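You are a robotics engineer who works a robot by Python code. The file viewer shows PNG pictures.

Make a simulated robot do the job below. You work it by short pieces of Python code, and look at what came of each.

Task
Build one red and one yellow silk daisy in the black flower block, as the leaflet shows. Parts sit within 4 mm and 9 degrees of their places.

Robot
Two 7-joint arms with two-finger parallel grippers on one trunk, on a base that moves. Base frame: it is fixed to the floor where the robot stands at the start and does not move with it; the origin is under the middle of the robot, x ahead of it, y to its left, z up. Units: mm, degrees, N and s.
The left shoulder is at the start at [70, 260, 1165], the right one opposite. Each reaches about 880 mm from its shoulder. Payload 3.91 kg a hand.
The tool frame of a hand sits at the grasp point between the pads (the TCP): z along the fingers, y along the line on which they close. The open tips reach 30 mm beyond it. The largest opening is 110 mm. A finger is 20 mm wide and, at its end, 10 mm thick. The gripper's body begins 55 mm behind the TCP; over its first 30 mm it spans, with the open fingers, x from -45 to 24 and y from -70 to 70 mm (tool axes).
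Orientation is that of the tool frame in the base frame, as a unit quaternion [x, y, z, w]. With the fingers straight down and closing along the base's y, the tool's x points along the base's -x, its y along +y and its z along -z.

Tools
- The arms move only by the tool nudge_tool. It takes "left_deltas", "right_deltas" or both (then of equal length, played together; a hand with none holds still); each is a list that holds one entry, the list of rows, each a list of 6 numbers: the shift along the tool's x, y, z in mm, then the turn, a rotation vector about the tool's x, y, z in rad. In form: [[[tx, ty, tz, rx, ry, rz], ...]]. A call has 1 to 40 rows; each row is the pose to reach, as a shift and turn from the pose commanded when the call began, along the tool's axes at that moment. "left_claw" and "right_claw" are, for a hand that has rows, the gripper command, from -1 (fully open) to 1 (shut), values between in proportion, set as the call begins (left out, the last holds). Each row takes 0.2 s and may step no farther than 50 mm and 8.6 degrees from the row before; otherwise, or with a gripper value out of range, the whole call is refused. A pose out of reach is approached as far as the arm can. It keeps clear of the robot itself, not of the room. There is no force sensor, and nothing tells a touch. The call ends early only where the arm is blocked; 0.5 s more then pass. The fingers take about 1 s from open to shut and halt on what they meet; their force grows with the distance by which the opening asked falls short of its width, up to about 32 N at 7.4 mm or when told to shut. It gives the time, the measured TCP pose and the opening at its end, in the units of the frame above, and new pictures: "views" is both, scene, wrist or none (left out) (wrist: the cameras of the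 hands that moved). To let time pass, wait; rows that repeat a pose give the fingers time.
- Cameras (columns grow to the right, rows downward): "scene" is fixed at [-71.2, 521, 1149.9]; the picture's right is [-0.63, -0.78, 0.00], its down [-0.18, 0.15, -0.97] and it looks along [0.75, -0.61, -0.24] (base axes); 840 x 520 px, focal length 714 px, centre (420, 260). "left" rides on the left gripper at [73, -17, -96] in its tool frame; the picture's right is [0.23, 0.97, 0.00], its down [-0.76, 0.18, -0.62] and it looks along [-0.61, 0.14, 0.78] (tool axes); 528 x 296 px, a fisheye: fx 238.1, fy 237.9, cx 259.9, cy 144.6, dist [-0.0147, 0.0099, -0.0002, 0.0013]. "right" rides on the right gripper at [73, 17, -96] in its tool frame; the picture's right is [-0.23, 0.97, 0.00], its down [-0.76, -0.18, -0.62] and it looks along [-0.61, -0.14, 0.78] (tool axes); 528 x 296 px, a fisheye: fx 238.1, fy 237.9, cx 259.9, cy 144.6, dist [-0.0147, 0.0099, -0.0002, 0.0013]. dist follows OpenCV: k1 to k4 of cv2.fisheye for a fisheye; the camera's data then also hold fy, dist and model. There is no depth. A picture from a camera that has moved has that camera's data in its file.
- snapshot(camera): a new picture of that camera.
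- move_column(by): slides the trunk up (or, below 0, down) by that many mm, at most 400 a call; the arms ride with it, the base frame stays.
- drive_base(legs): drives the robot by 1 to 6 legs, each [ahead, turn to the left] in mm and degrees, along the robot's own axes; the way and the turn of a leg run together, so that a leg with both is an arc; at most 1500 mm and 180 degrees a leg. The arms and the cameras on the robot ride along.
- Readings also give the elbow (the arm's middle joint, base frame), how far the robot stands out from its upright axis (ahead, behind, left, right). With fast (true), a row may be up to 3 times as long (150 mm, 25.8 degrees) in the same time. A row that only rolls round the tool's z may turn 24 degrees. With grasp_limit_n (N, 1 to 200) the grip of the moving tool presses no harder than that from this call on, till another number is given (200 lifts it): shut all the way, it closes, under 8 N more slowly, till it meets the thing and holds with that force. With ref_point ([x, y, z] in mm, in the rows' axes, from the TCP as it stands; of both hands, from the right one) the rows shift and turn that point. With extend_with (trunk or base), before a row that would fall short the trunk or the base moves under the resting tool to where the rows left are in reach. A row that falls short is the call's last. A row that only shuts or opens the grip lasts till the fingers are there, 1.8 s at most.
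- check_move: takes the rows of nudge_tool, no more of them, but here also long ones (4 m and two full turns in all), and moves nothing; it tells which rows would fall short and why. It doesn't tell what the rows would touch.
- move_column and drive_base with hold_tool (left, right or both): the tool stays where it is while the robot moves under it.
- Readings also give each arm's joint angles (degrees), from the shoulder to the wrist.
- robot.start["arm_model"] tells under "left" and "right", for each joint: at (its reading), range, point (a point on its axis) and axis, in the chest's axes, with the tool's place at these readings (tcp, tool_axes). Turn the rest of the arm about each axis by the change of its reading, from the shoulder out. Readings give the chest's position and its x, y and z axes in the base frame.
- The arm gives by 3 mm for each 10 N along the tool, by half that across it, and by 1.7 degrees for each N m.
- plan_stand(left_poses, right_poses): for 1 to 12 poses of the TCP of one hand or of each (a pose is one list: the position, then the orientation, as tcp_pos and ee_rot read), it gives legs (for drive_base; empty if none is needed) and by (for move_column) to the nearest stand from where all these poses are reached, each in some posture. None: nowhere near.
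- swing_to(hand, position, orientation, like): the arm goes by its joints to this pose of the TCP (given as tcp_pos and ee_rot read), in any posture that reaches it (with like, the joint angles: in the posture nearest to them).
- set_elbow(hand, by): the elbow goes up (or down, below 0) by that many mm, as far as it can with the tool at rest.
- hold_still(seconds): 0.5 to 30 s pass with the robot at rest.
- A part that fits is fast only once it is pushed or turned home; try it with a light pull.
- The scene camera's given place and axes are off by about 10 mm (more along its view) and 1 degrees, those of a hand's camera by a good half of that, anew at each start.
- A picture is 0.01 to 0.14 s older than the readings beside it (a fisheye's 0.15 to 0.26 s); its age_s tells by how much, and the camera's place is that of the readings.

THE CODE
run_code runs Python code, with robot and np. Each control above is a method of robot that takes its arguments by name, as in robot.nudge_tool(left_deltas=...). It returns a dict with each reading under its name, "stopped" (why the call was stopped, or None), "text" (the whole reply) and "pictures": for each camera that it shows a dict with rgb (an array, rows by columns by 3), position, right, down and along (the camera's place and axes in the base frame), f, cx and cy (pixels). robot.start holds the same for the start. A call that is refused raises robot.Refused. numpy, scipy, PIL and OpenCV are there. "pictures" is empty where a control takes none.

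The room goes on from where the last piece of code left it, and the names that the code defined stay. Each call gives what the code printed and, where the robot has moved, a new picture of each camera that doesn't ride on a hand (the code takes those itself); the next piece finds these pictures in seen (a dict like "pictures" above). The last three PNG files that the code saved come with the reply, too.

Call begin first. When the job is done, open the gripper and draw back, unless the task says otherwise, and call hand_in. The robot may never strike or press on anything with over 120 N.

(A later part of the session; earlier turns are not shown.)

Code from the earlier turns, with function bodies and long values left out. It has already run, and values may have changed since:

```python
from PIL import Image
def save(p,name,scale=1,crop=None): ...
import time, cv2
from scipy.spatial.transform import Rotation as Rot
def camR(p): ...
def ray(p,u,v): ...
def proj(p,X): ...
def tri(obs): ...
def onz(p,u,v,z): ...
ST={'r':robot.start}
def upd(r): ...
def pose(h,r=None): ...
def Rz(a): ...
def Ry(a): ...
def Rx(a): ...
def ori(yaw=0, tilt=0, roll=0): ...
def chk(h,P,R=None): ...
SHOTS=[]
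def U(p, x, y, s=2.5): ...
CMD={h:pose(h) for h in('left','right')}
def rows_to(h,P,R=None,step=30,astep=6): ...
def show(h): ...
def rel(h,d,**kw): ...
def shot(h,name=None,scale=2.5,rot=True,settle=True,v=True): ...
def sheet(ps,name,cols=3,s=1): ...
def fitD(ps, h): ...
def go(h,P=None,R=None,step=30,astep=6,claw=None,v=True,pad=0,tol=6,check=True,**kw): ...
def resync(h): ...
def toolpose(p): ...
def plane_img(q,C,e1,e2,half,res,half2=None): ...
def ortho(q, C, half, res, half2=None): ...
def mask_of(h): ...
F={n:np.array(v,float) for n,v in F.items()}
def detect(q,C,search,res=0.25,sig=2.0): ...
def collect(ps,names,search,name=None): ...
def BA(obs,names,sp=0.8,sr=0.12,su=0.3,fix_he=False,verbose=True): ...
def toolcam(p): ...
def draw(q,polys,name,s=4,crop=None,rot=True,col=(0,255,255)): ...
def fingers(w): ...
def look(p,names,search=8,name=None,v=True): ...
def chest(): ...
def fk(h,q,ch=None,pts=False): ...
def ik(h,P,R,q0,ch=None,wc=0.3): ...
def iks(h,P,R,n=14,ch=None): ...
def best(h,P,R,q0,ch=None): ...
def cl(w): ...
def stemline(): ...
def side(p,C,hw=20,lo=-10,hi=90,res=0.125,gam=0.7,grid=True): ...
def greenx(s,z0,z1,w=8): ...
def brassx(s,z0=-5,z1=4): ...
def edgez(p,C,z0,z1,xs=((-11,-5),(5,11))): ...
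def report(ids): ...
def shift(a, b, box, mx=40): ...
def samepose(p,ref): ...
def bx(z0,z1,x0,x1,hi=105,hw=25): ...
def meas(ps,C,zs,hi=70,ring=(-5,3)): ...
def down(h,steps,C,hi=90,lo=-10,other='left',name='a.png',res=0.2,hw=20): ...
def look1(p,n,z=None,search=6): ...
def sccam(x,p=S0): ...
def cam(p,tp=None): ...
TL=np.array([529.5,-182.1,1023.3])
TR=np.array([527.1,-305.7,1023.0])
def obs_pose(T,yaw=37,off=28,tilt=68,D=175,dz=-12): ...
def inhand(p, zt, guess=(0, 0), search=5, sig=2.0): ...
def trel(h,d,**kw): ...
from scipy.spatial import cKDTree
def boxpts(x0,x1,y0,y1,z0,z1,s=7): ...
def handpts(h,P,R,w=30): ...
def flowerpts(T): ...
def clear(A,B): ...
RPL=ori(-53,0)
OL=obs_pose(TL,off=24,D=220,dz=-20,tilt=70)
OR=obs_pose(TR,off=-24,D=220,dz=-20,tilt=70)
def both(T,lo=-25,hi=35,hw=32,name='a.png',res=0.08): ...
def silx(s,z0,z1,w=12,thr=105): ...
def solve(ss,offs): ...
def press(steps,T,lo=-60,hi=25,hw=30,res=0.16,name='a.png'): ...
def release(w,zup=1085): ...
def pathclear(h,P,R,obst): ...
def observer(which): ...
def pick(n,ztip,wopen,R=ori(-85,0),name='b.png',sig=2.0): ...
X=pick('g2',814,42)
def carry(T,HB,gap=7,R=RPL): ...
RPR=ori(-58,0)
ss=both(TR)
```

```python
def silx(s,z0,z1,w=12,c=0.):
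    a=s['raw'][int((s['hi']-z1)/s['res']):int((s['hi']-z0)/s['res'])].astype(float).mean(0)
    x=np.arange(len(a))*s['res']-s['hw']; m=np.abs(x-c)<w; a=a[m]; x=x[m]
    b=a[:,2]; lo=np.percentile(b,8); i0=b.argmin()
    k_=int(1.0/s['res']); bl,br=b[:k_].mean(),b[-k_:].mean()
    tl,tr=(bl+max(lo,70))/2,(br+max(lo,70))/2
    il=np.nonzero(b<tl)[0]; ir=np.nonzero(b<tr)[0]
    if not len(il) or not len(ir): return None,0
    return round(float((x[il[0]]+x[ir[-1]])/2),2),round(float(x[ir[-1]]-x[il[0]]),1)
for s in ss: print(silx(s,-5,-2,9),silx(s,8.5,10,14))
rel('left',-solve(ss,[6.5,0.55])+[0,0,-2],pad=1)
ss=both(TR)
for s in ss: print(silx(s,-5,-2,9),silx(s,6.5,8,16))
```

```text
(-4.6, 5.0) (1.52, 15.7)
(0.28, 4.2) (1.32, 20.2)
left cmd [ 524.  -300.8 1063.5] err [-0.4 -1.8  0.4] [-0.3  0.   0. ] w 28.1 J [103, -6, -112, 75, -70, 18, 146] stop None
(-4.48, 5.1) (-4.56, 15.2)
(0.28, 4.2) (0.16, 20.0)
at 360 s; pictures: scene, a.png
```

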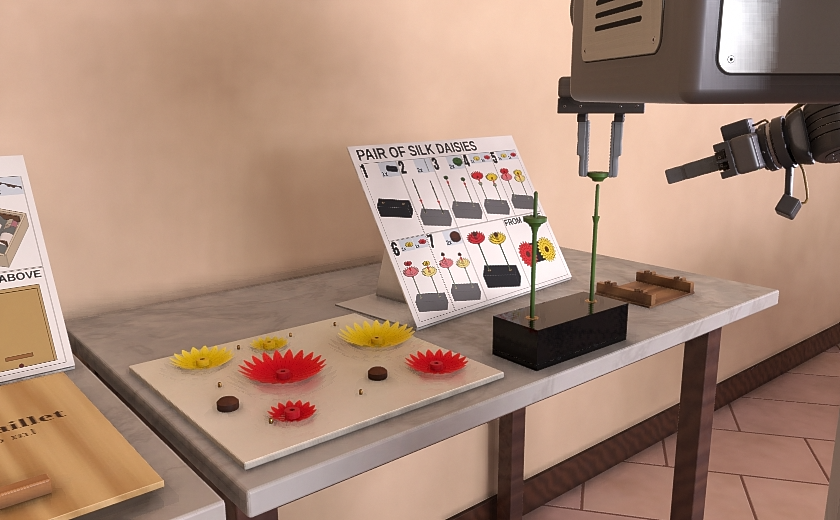

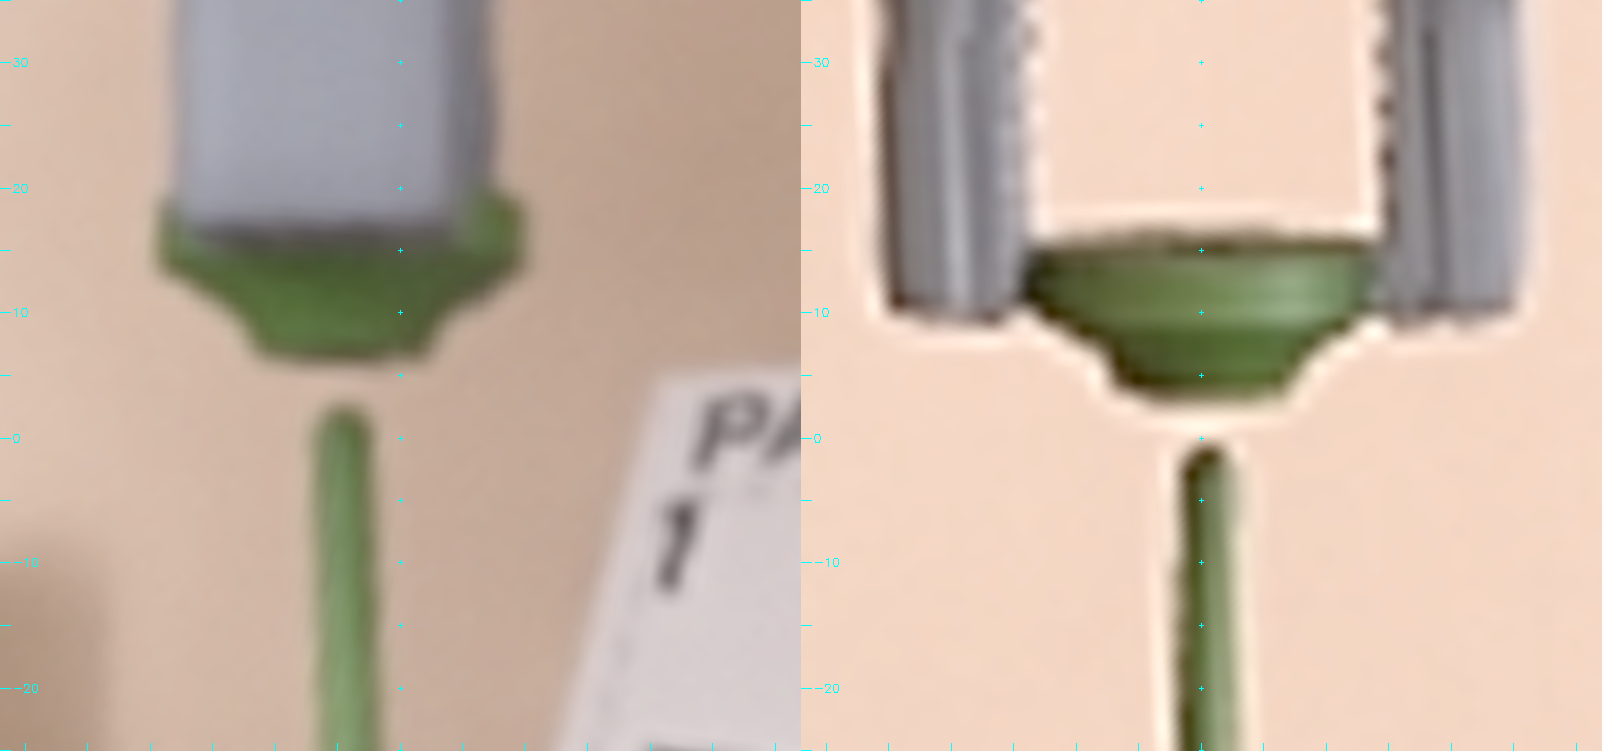

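```python
ps=press([7,8],TR,name='b.png')
rel('left',[0.61*4.2,-0.79*4.2,-5],step=1.5)
ps=press([0,20,7,4],TR)
```

```text
left cmd [ 524.  -300.8 1056.5] err [ 0.2 -1.3 -0.5] [-0.3  0.   0. ] w 28.1 J [102, -6, -112, 75, -70, 18, 146] stop None
left cmd [ 524.  -300.8 1048.5] err [-0.2 -1.  -0.4] [-0.3  0.   0. ] w 28.1 J [102, -7, -114, 75, -67, 18, 147] stop None
left cmd [ 526.6 -304.1 1043.5] err [-0.7 -2.3 -0.6] [-0.3  0.   0. ] w 28.1 J [102, -8, -115, 73, -67, 18, 146] stop None
left cmd [ 526.6 -304.1 1043.5] err [-0.6 -2.3 -0.5] [-0.3  0.   0. ] w 28.1 J [102, -8, -115, 73, -67, 18, 146] stop None
left cmd [ 526.6 -304.1 1023.5] err [ 1.3 -1.8  0.2] [-0.3  0.   0. ] w 28.1 J [99, -8, -116, 72, -66, 17, 145] stop None
left cmd [ 526.6 -304.1 1016.5] err [ 1.2 -1.6 -0.2] [-0.3  0.   0. ] w 28.1 J [99, -8, -116, 72, -66, 16, 145] stop None
left cmd [ 526.6 -304.1 1012.5] err [-0.4 -1.   2.5] [-0.3  0.   0. ] w 28.1 J [98, -8, -116, 72, -66, 16, 145] stop None
at 371 s; pictures: scene, b.png, a.png
```

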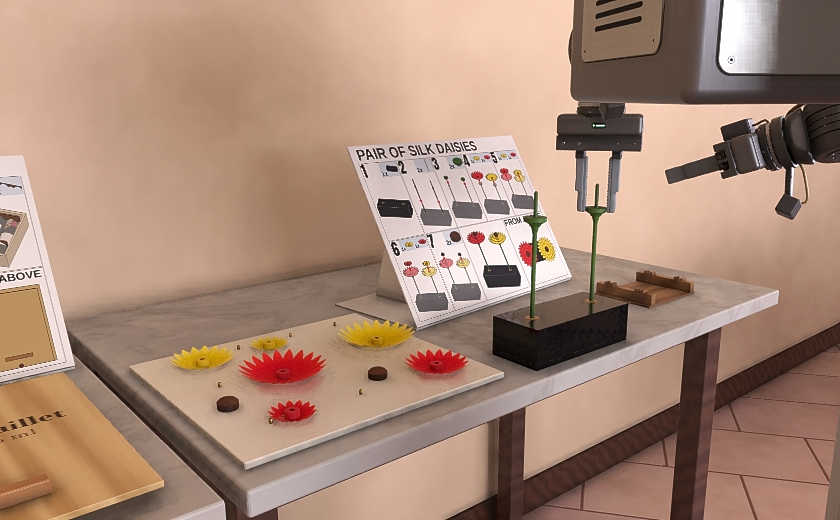

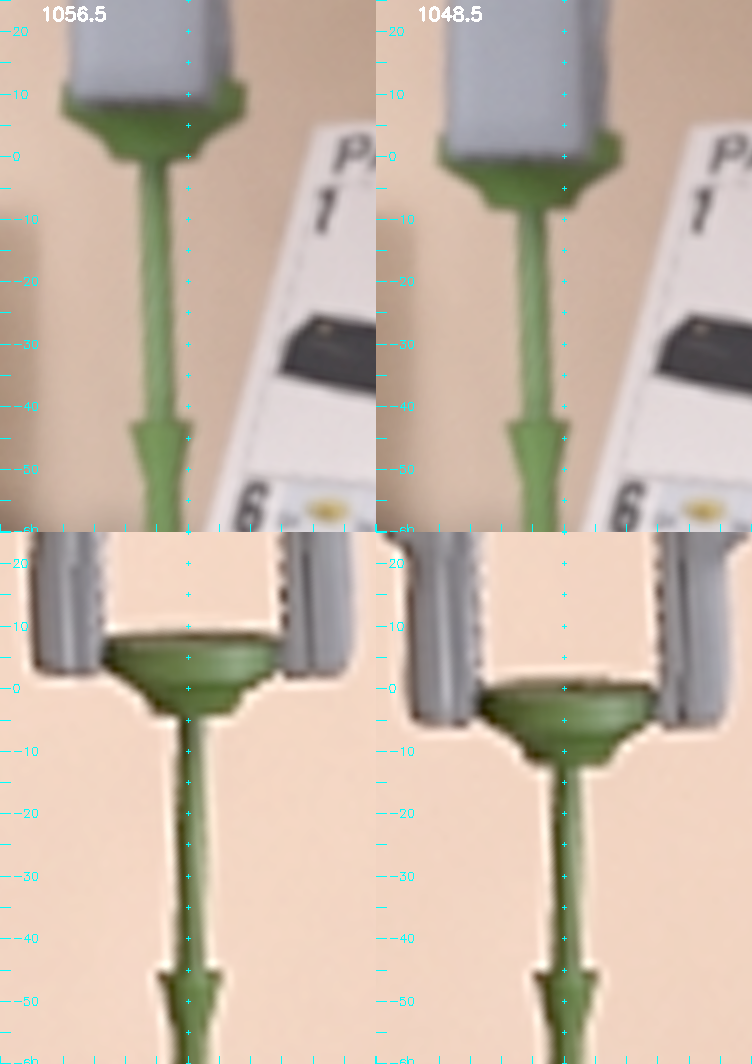

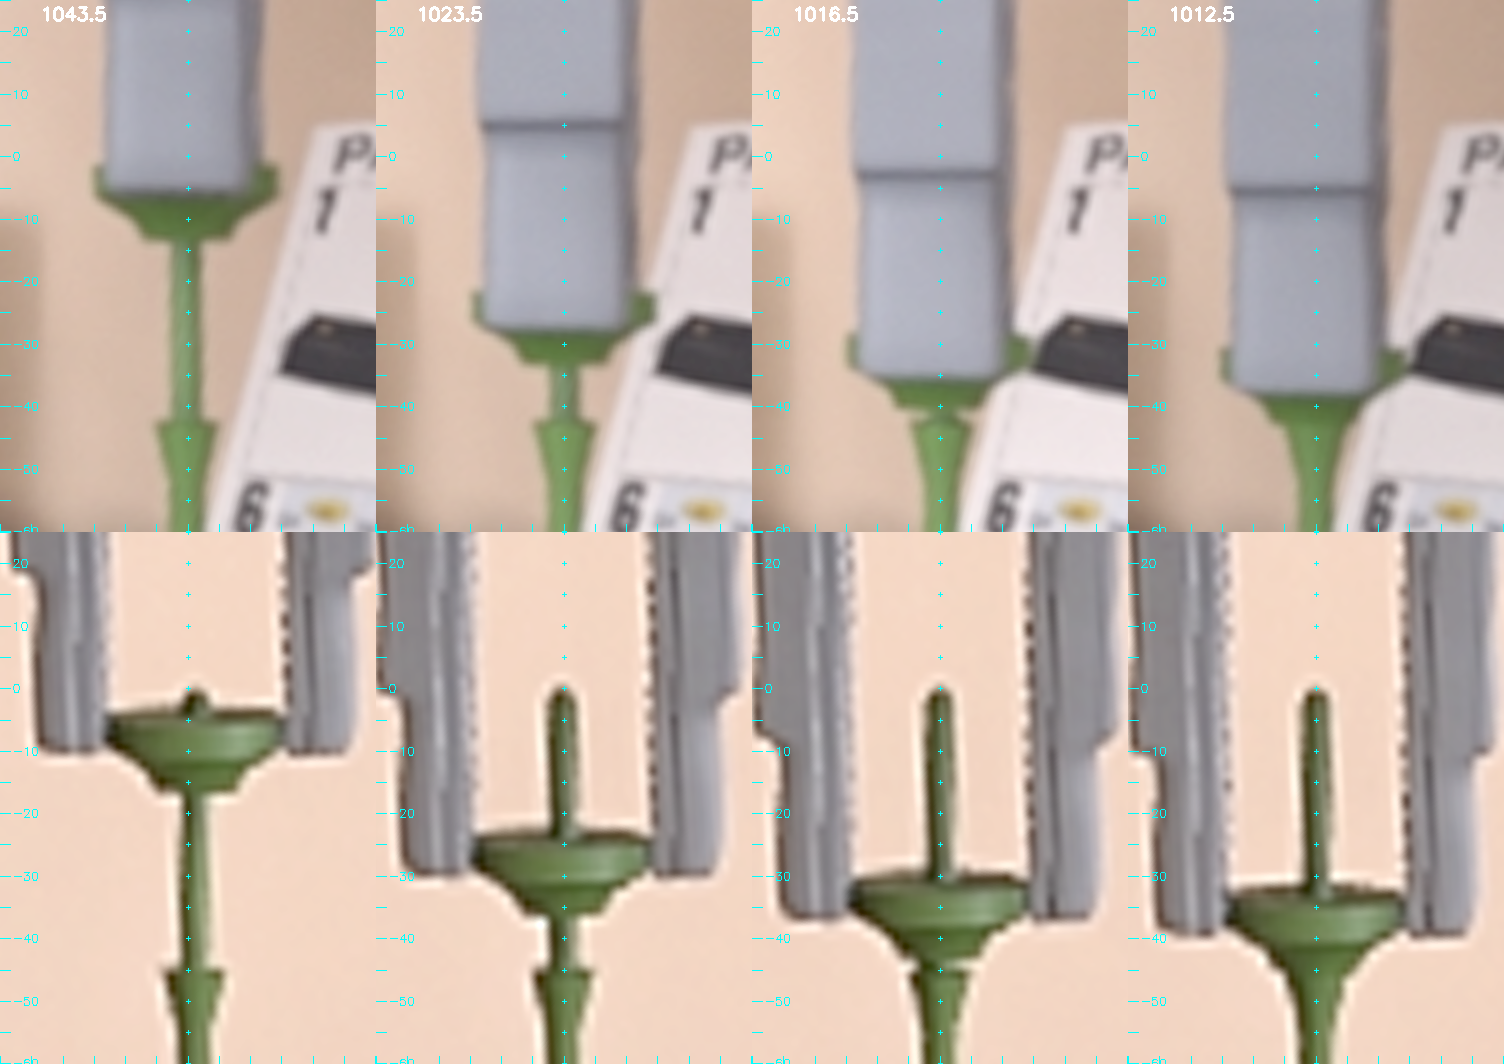

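```python
rel('left',[0,0,-2.5],pad=2,tol=10)
rel('left',[0,0,4],pad=1,tol=8)
release(42)
ss=both(TR,lo=-60,hi=10,res=0.12)
for s in ss: print(silx(s,-5,-2,9),silx(s,-28,-24,9))
def leave():
    if CMD['left'][0][1]<-250: go('left',[590,-220,1100],v=False)
    go('left',[620,-60,1100],ori(-60,0),v=False)
    go('left',[640,50,1010],ori(-70,0),v=False)
leave()
RP=ori(-70,0)
go('left',[687,-30,930],RP,claw=cl(23))
go('left',F['yL']+[0,0,45],RP,step=20)
p=shot('left'); X,im=inhand(p,45); print(X)
draw(toolcam(p),fingers(23),'b.png',4,(150,80,420,296));
```

```text
left cmd [ 526.6 -304.1 1010. ] err [-0.7 -1.3  4.9] [-0.3 -0.1  0. ] w 28.1 J [98, -8, -116, 72, -66, 16, 145] stop None
left cmd [ 526.6 -304.1 1014. ] err [ 1.8 -3.7  0.5] [-0.2  0.1  0. ] w 28.1 J [98, -8, -116, 72, -66, 16, 145] stop None
left cmd [ 526.6 -304.1 1014. ] err [ 1.7 -3.8  0.8] [-0.3  0.   0. ] w 42.6 J [98, -8, -116, 71, -66, 16, 145] stop None
left cmd [ 526.6 -304.1 1085. ] err [-0.6 -0.9  0.4] [-0.3  0.   0. ] w 42.6 J [105, -6, -111, 74, -71, 20, 145] stop None
(0.22, 5.4) (0.28, 5.0)
(-0.56, 4.8) (-0.62, 4.7)
left cmd [687. -30. 930.] err [-0.7 -2.9  0.6] [-0.   0.2 -0.2] w 23.6 J [92, 33, -122, 90, -58, 2, 109] stop None
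left cmd [687.4 -43.3 862.4] err [ 2.  -2.7 -1.1] [-0.   0.2 -0.2] w 23.6 J [84, 28, -124, 80, -52, 1, 105] stop None
shot 176 left
[ 2.6  0.5 45. ]
at 384 s; pictures: scene, a.png, b.png
```

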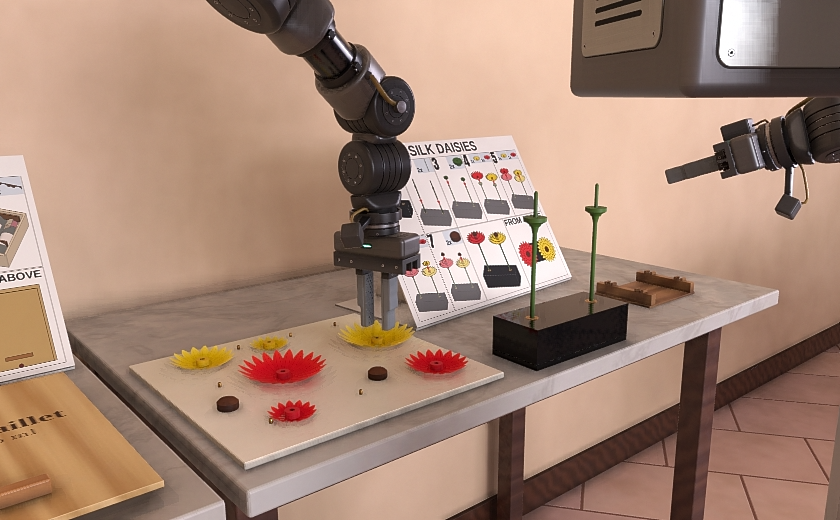

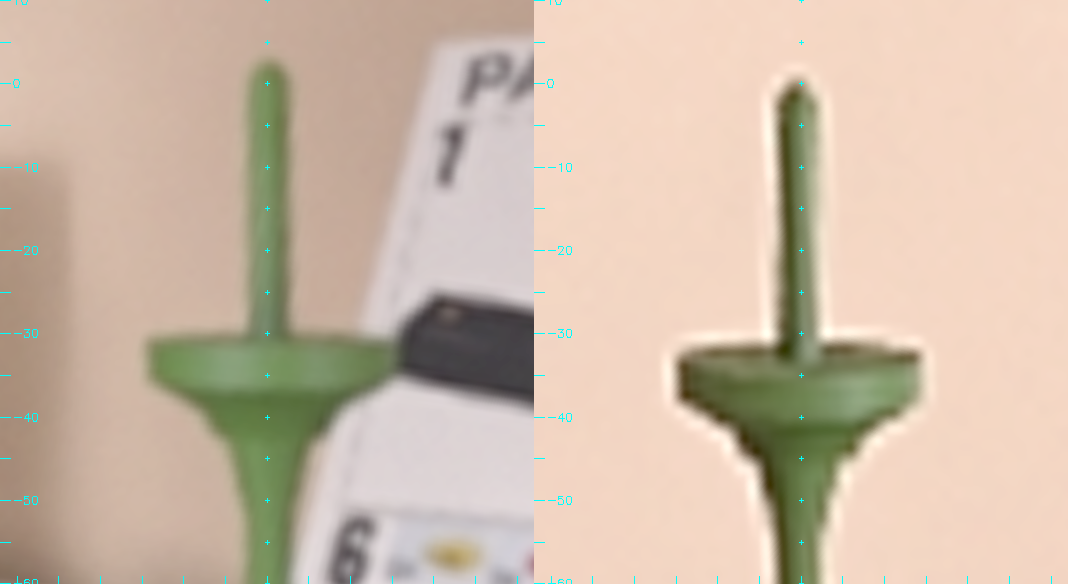

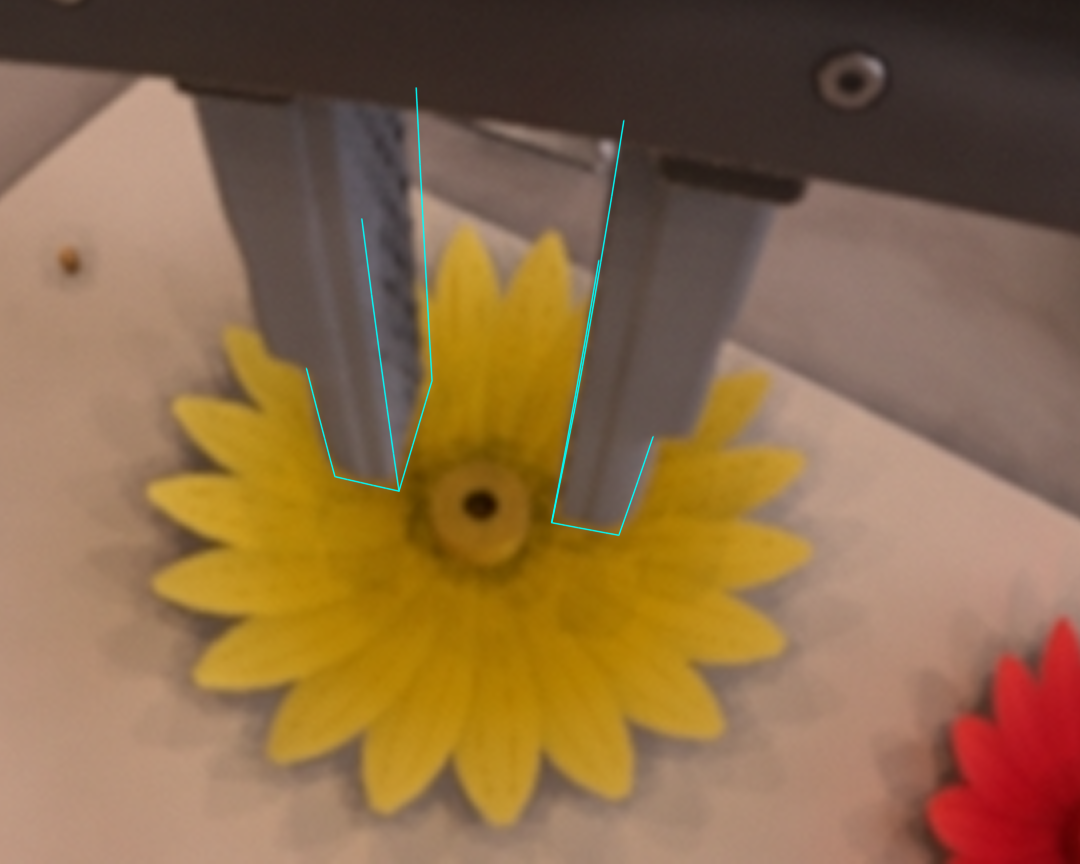

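```python
def polar(q,C,zr,r0,r1,n=720):
    a=np.arange(n)*2*np.pi/n; rr=np.arange(r0,r1,0.25)
    X=np.stack([C[0]+rr[:,None]*np.cos(a),C[1]+rr[:,None]*np.sin(a),np.broadcast_to(zr(rr)[:,None],(len(rr),n))],-1)
    uv=proj(q,X).astype(np.float32); return cv2.remap(q['rgb'],uv[...,0],uv[...,1],cv2.INTER_CUBIC),rr
go('left',[687,-30,930],RP)
views={}
for n,P in(('yL',[690,-25,930]),('rM',[570,-25,930]),('rS',[575,170,930]),('rL',[668,135,930]),('yS',[765,95,930]),('yM',[765,190,930])):
    go('left',np.array(P)+[8,-22,0],RP,claw=-1,v=False); views[n]=shot('left',v=False)
tiles=[]
for n,p in views.items():
    C=look1(p,n); F[n+'_seen']=C
    tiles.append(cv2.resize(ortho(cam(p),C+[0,0,2],60,0.25),(480,480)))
    im,rr=polar(cam(p),C,lambda r:810+ (r-8)*0.28,15,60)
    m=(im[...,2].astype(float)<0.45*im[...,0]).astype(float); rad=15+m.sum(0)*0.25
    f=np.fft.rfft(rad-rad.mean()); k_=8+np.abs(f[8:30]).argmax()
    print(n,(C-F[n]).round(1),'rmax',np.percentile(rad,95).round(1),'N',k_,'tip angle',round(float(np.degrees(-np.angle(f[k_]))/k_%(360/k_)),1))
Image.fromarray(np.vstack([np.hstack(tiles[:3]),np.hstack(tiles[3:])])).save('a.png')
```

```text
left cmd [687. -30. 930.] err [-1.3  1.   1.7] [-0.3  0.  -0.4] w 23.6 J [93, 33, -123, 91, -58, 2, 109] stop None
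yL [0. 0. 0.] rmax 53.2 N 20 tip angle 17.8
rM [1. 0. 0.] rmax 40.5 N 17 tip angle 15.6
rS [1.  0.8 0. ] rmax 26.2 N 14 tip angle 2.6
rL [-0.2  0.8  0. ] rmax 54.0 N 20 tip angle 15.2
yS [ 0.8 -1.   0. ] rmax 26.0 N 14 tip angle 1.2
yM [ 0.8 -0.5  0. ] rmax 40.2 N 17 tip angle 14.1
at 398 s; pictures: scene, a.png
```

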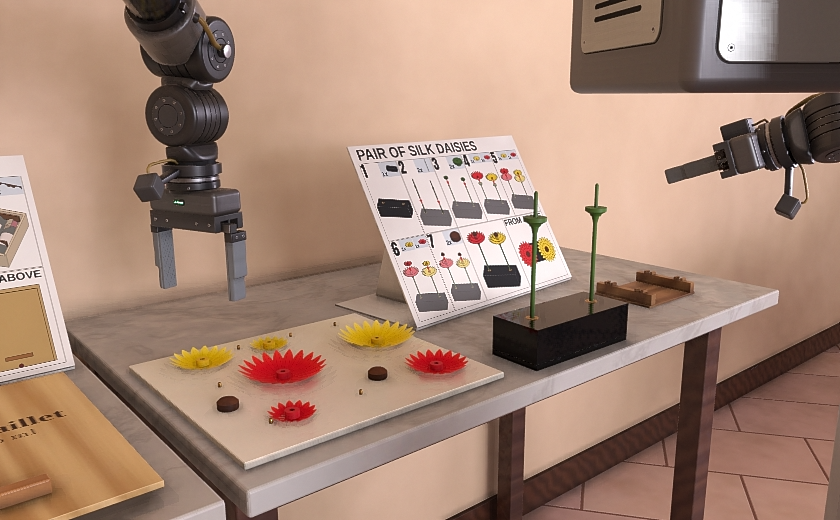

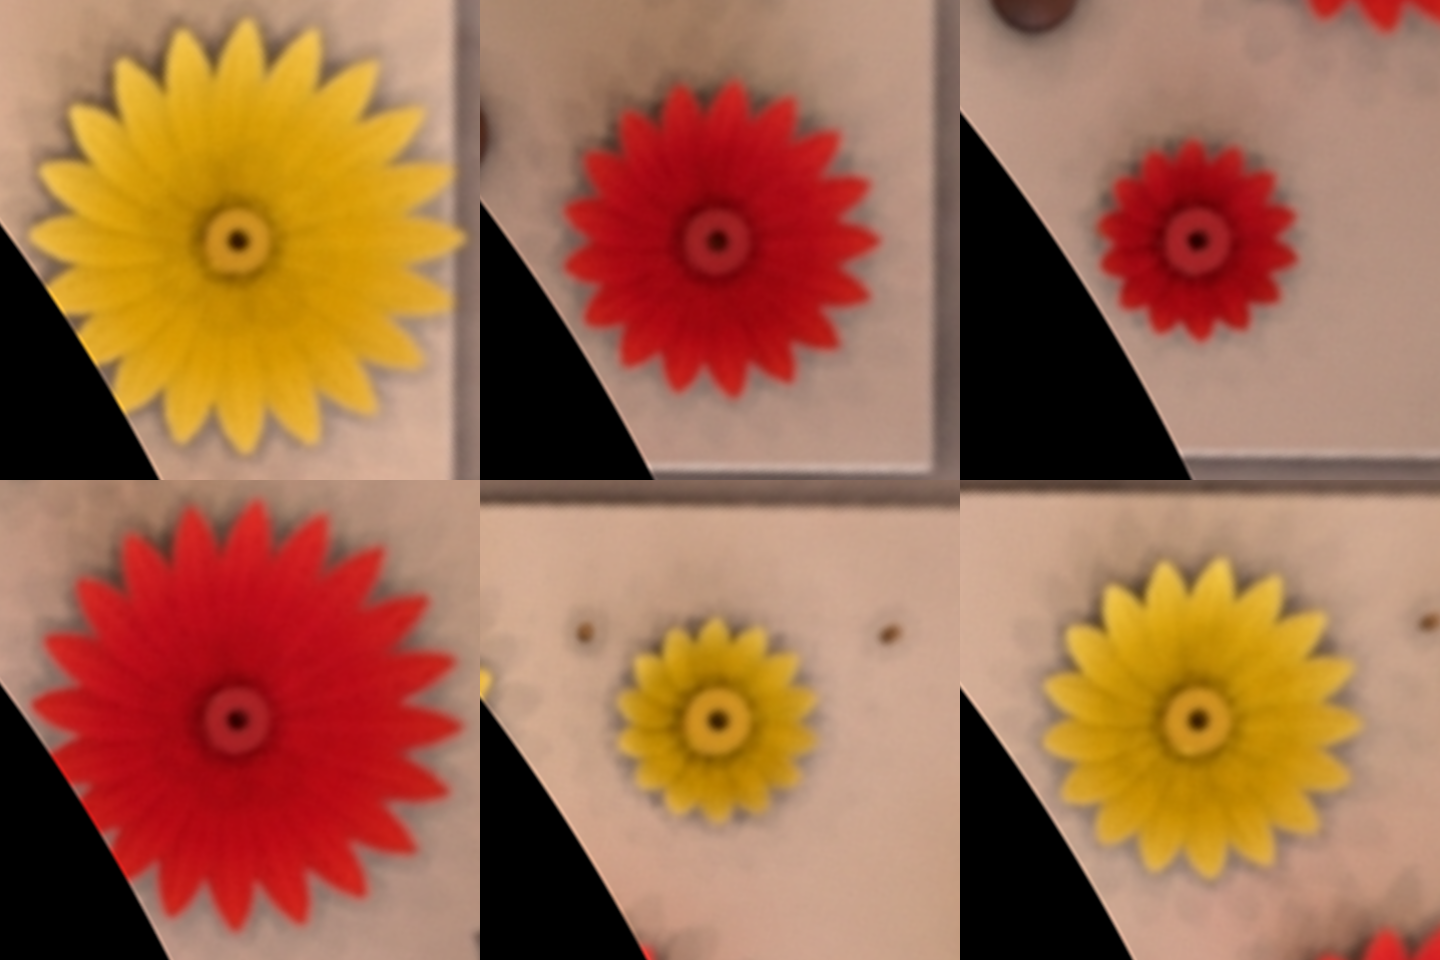

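```python
def UU(i,x,y,s=2.5,ox=0,oy=0): return (cam(SHOTS[i]),528-(x/s+ox)-0.5,296-(y/s+oy)-0.5)
cr,e1=tri([UU(3,790,443),UU(32,372,194,4,80,90),UU(35,1105,180,4,120,60),UU(0,788,493)])
cy,e2=tri([UU(2,993,677),UU(32,534,157,4,80,90),UU(5,1030,312),UU(0,860,470)])
d4,e3=tri([UU(0,630,248),UU(2,532,267)])
print(cr,e1,cy,e2,d4,e3)
ex=(cy-cr); ex[2]=0; ex/=np.linalg.norm(ex); up=d4-cr; up-=ex*(up@ex); up/=np.linalg.norm(up); print(ex,up)
LC=(cr+cy)/2
ims=[plane_img(cam(SHOTS[i]),LC,ex,-up,55,0.14,30) for i in(3,5,35,32)]
Image.fromarray(np.vstack([np.hstack(ims[:2]),np.hstack(ims[2:])])).save('a.png')
Image.fromarray(plane_img(cam(SHOTS[3]),LC-ex*110,ex,-up,60,0.12,70)).save('b.png')
```

```text
[ 779.  -450.8  862.6] [2.3, 1.2, 3.3, 5.2] [ 783.4 -508.7  863.3] [1.2, 2.1, 2.9, 5.3] [ 888.  -379.  1031.3] [3.0, 3.0]
[ 0.07577461 -0.99712497  0.        ] [0.5587208  0.04245892 0.82826826]
at 398 s; pictures: a.png, b.png
```

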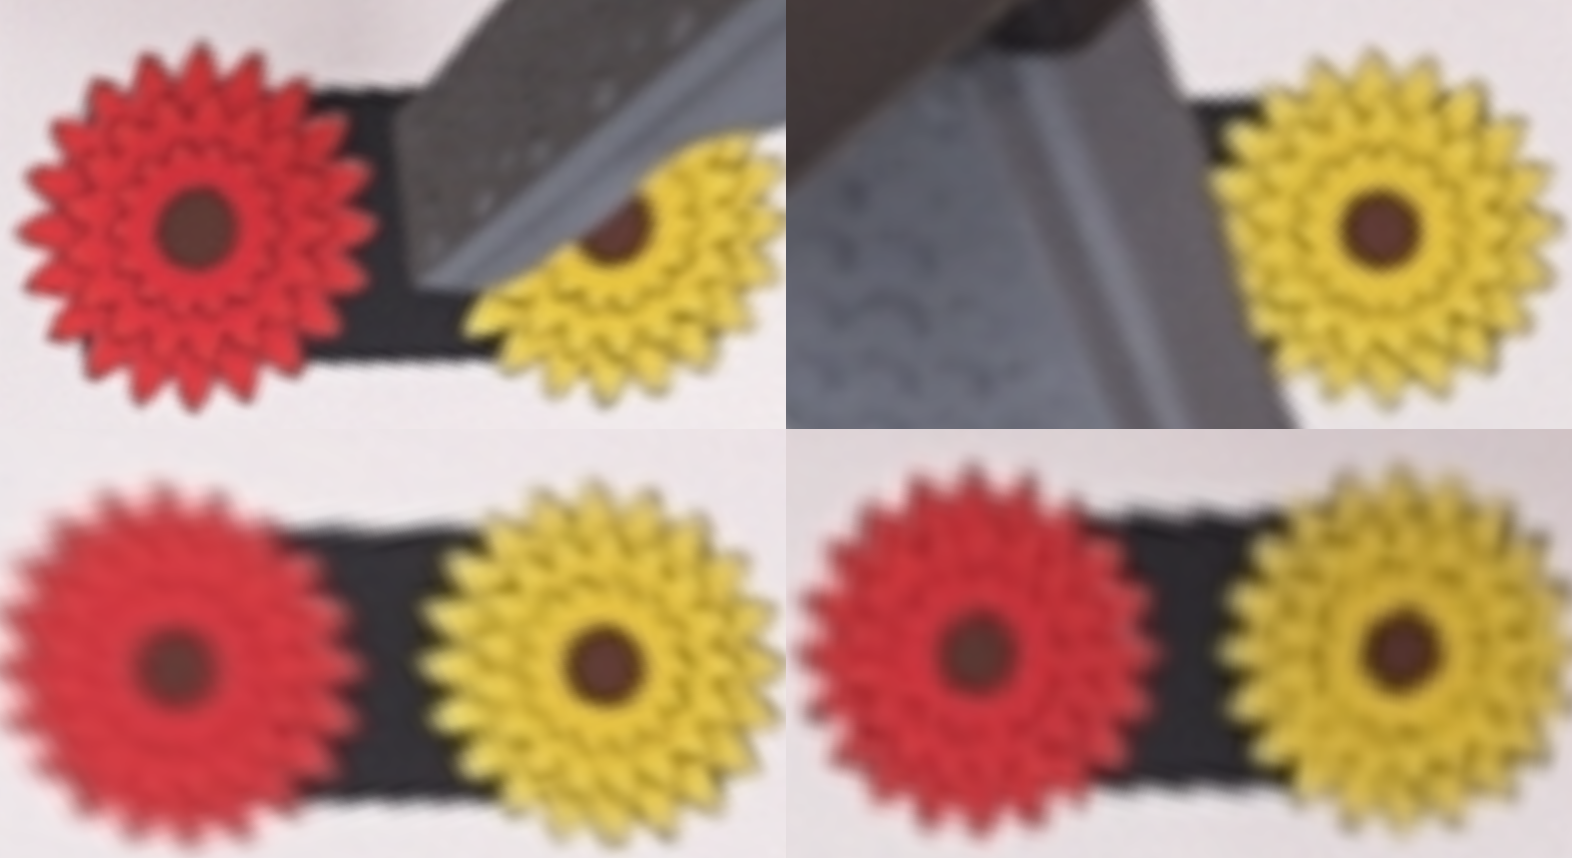

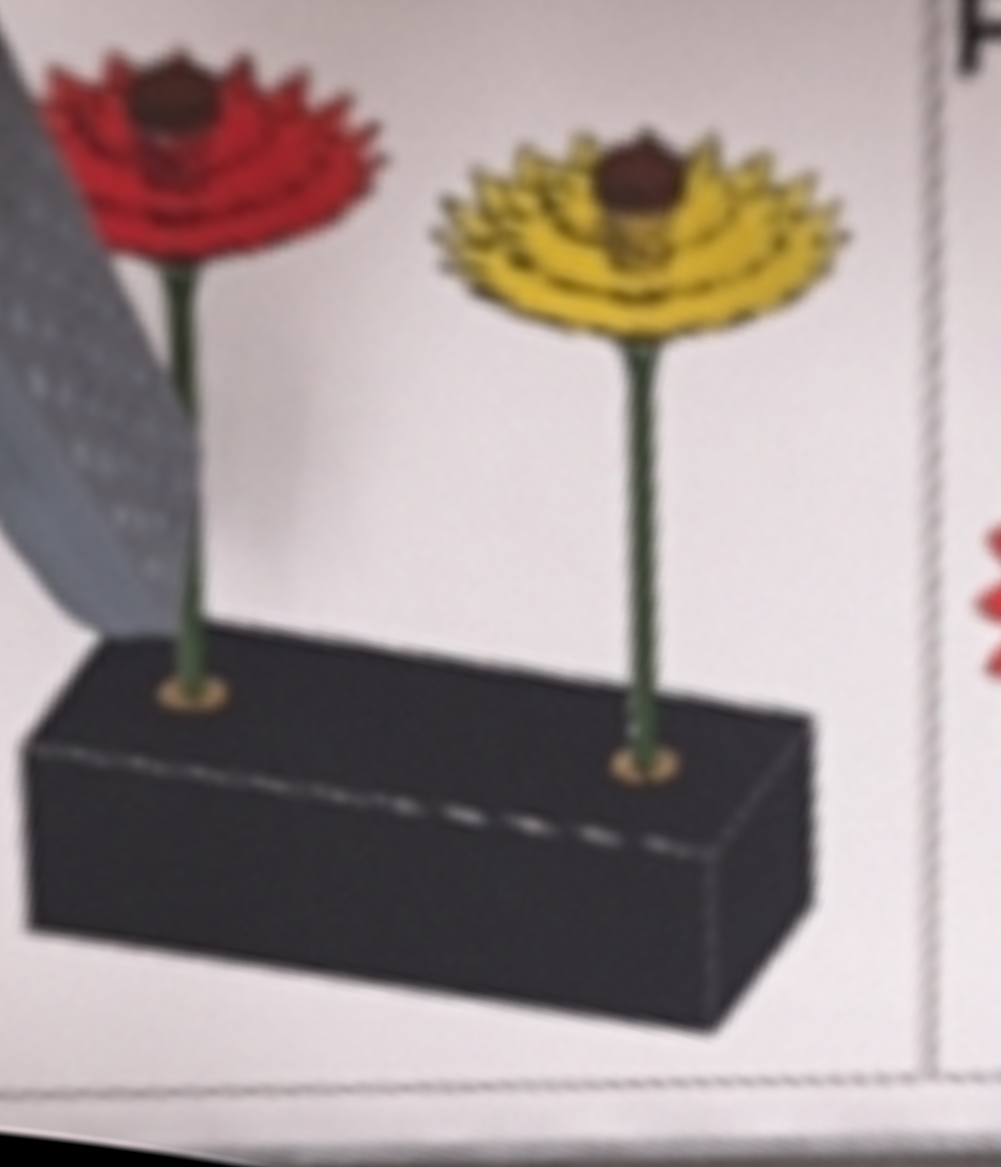

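```python
for i,(cx_,cy_,R_) in((3,(197,228,182)),(5,(1382-786,229,178)),(35,(604,666-429,182))):
    im=plane_img(cam(SHOTS[i]),LC,ex,-up,55,0.14,30).max(2).astype(np.float32)
    a=np.arange(720)*np.pi/360; out=[]
    for N,r0,r1 in((20,51,55),(17,36,42),(14,23,28)):
        rr=np.linspace(r0,r1,25)*R_/55
        P_=cv2.remap(im,(cx_+rr[:,None]*np.cos(a)).astype(np.float32),(cy_-rr[:,None]*np.sin(a)).astype(np.float32),cv2.INTER_LINEAR)
        # radius of the dark outline against angle
        w_=np.clip(np.percentile(P_,85)-P_,0,None)**2; rad=((rr[:,None]-rr.mean())*w_).sum(0)
        f=np.fft.rfft(rad); out.append((N,round(float(np.degrees(-np.angle(f[N]))/N),1),round(float(np.abs(f[N])/np.abs(f[10:24]).mean()),1)))
    print(i,out)
for n in views: F[n][:2]=F[n+'_seen'][:2]*0.5+F[n][:2]*0.5
go('left',[700,60,950],ori(-65,0))
X=pick('yL',813,23,R=ori(-57,0))
sc=shot('scene'); Image.fromarray(side(sc,CMD['left'][0]-[0,0,30],hw=65,lo=-30,hi=40)['im']).save('a.png')
```

```text
3 [(20, -0.7, 0.8), (17, -0.3, 4.2), (14, -0.3, 5.8)]
5 [(20, -4.5, 0.8), (17, 2.3, 5.4), (14, 2.4, 3.9)]
35 [(20, 3.2, 0.6), (17, 1.7, 4.8), (14, 0.8, 3.6)]
left cmd [700.  60. 950.] err [-0.8  0.2 -0.1] [-0.1 -0.2 -0.3] w 109.9 J [92, 48, -117, 97, -64, -2, 105] stop None
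hover [ 1.1  1.9 45. ] -3.0
low [-0.6 -0.3 34. ]
left cmd [688.5 -42.  843. ] err [ 1.8 -1.3  0.7] [ 0.1 -0.2 -0.4] w 23.3 J [78, 29, -116, 76, -56, -3, 113] stop None
down [ 1.2        -1.6        25.57027415]
left cmd [688.5 -42.  843. ] err [ 2.4 -1.6  1. ] [ 0.1 -0.1  0.3] w 14.1 J [78, 29, -116, 76, -56, -3, 114] stop None
shut [ 2.         -0.2        25.57027415]
left cmd [688.5 -42.  883. ] err [-0.5 -2.2  0.9] [ 0.2 -0.1  0.1] w 14.1 J [82, 31, -114, 82, -61, -3, 116] stop None
lifted [ 1.2        -3.6        25.57027415]
shot 188 scene
at 411 s; pictures: scene, b.png, a.png
```

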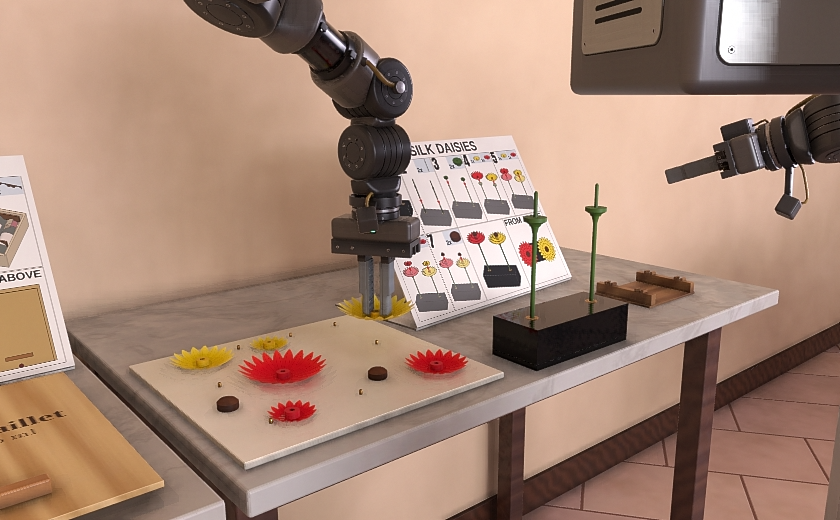

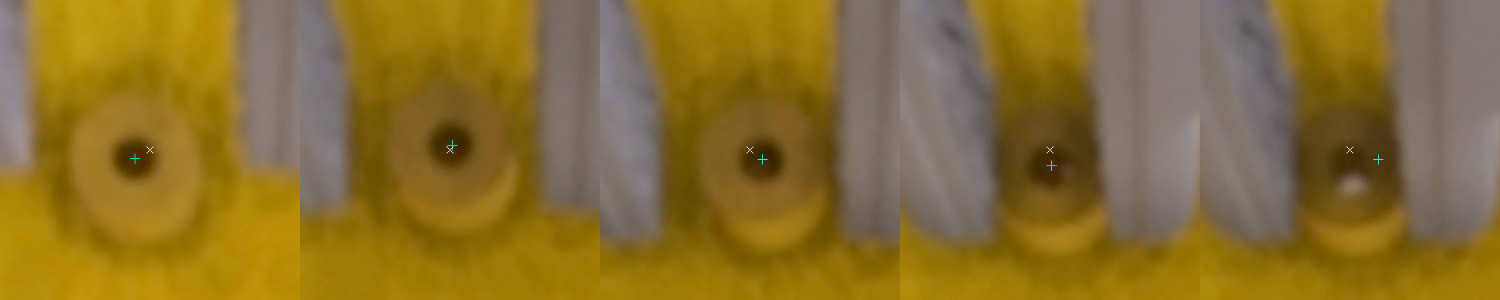

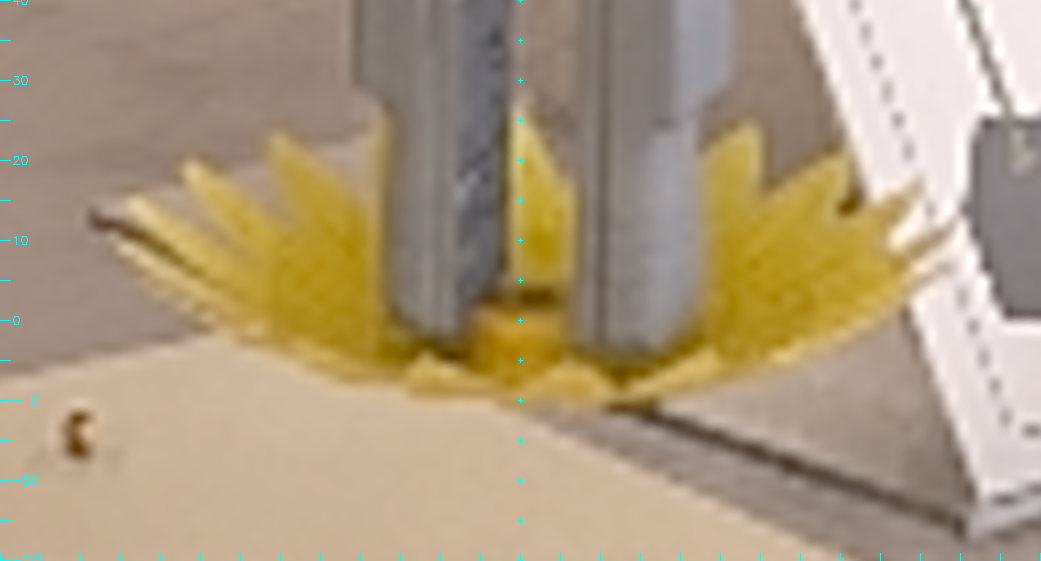

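```python
rel('left',[-20,30,70],step=20)
carry(TR,np.array([2.0,0,36.5]),R=RPR)
ss=both(TR,lo=-15,hi=40,hw=62,res=0.08)
Image.fromarray(np.vstack([s['im'] for s in ss])).save('a.png')
```

```text
left cmd [668.5 -12.  953. ] err [ 1.6 -2.6 -0.4] [ 0.2 -0.1  0.3] w 14.1 J [89, 39, -112, 97, -68, -4, 123] stop None
left cmd [ 528.2 -307.4 1066.5] err [ 0.5 -2.9  0.4] [-0.   0.2 -0.2] w 14.1 J [102, -7, -112, 72, -71, 19, 144] stop None
at 422 s; pictures: scene, a.png
```

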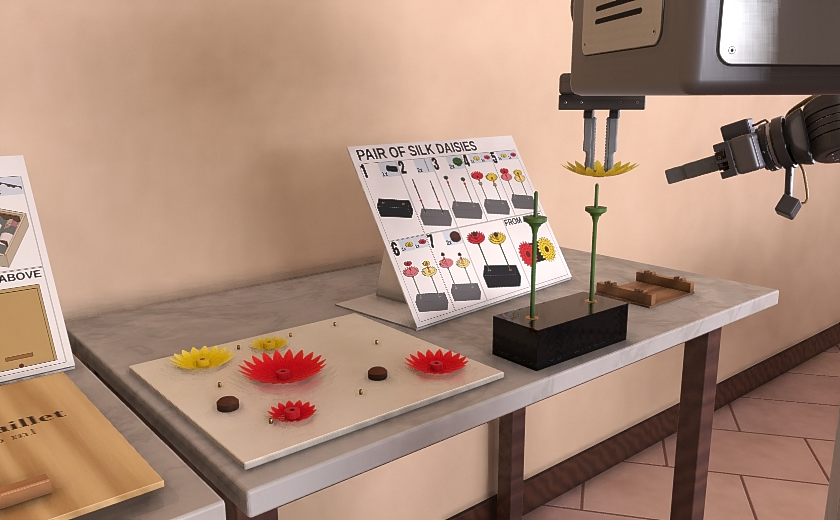

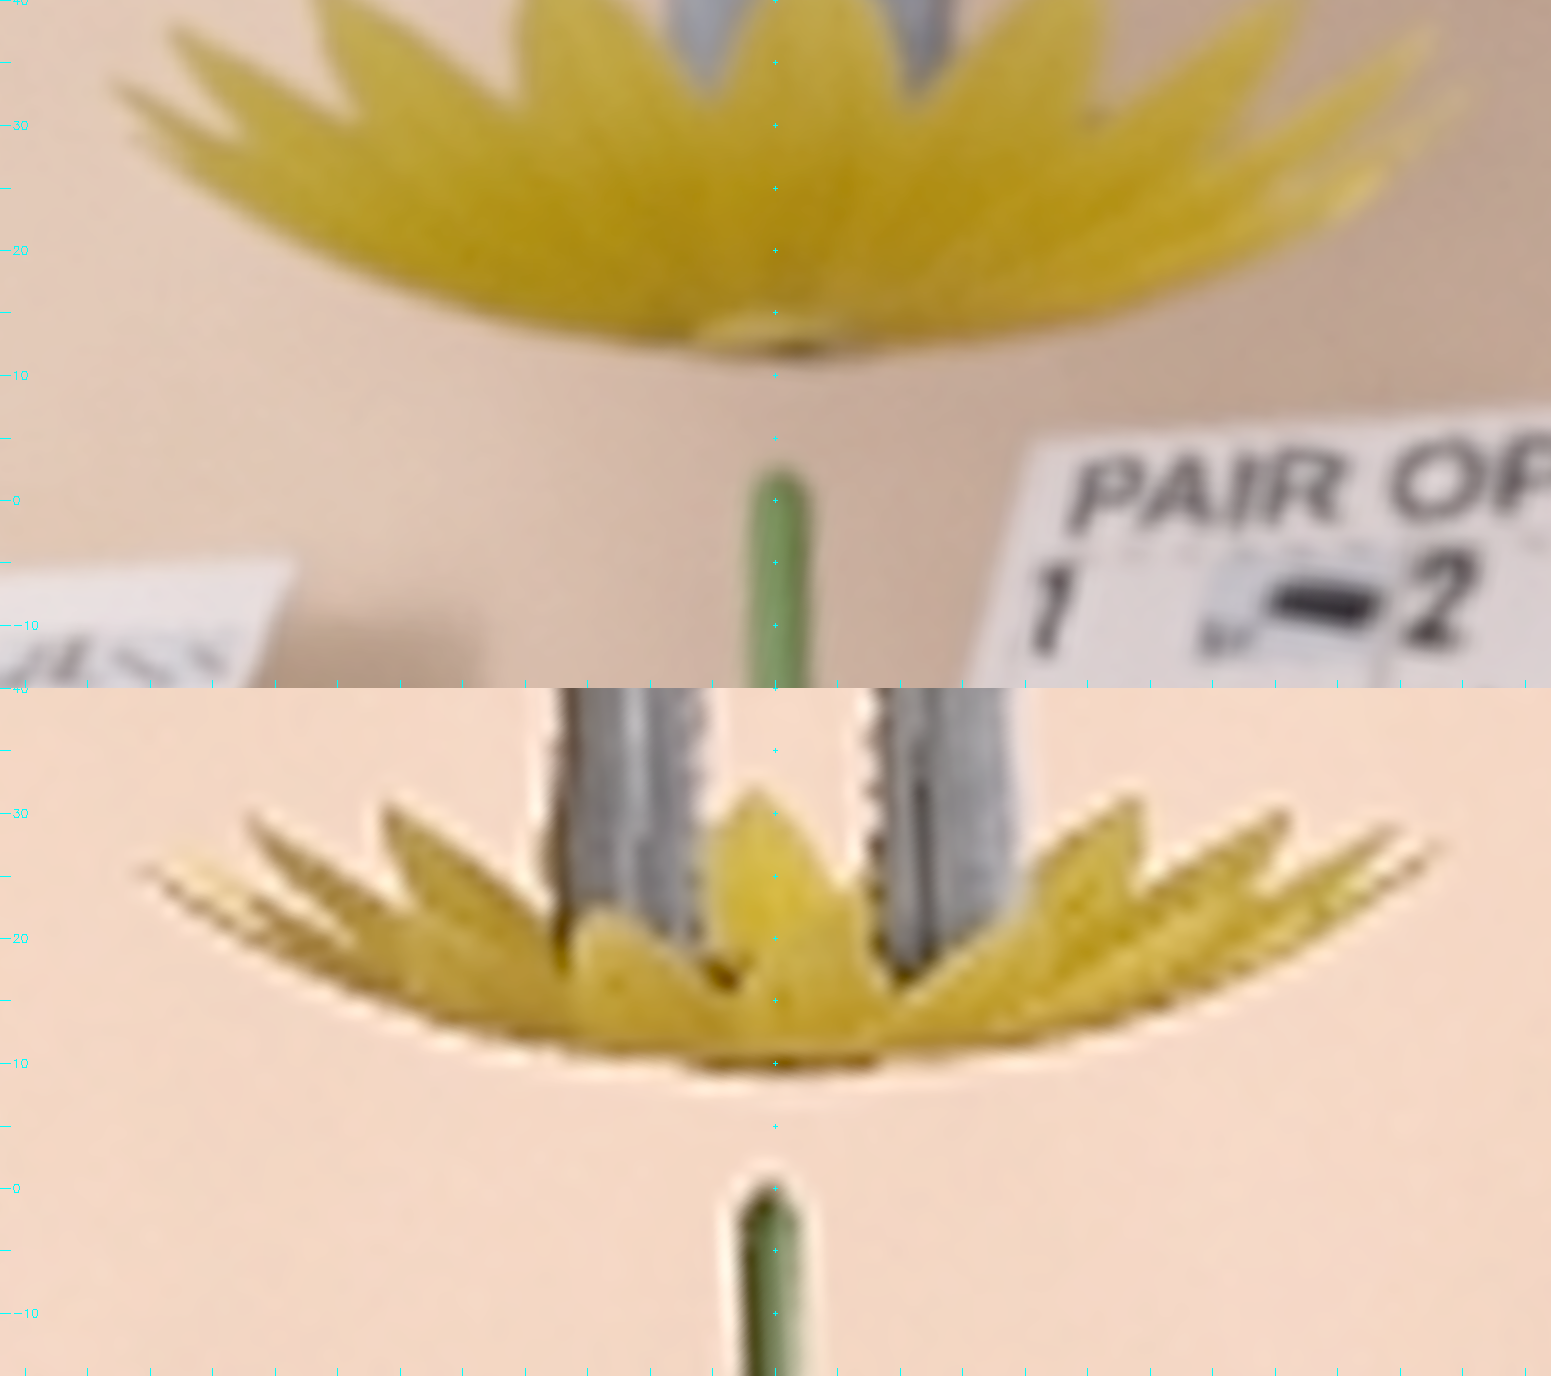

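```python
def view(T,lo=-10,hi=38,hw=62):
    ss=both(T,lo=lo,hi=hi,hw=hw,res=0.08)
    for s in ss:
        x,w=silx(s,-5,-2,9); s['pin']=x; print('pin',x,w,'px',round((hw+x)/0.08))
        X_=int(round((hw+x)/0.08))
        for y in range(0,s['im'].shape[0],24): cv2.line(s['im'],(X_,y),(X_,y+5),(0,0,255),1)
    Image.fromarray(np.vstack([s['im'] for s in ss])).save('a.png'); return ss
rel('left',-solve(ss,[1.3,1.2])+[0,0,-6],pad=1)
ss=view(TR)
```

```text
left cmd [ 528.3 -305.6 1060.5] err [ 0.8 -1.8  1.6] [-0.2  0.1 -0.2] w 14.1 J [101, -7, -112, 72, -71, 18, 144] stop None
pin 0.52 5.4 px 782
pin -0.56 4.8 px 768
at 423 s; pictures: scene, a.png
```

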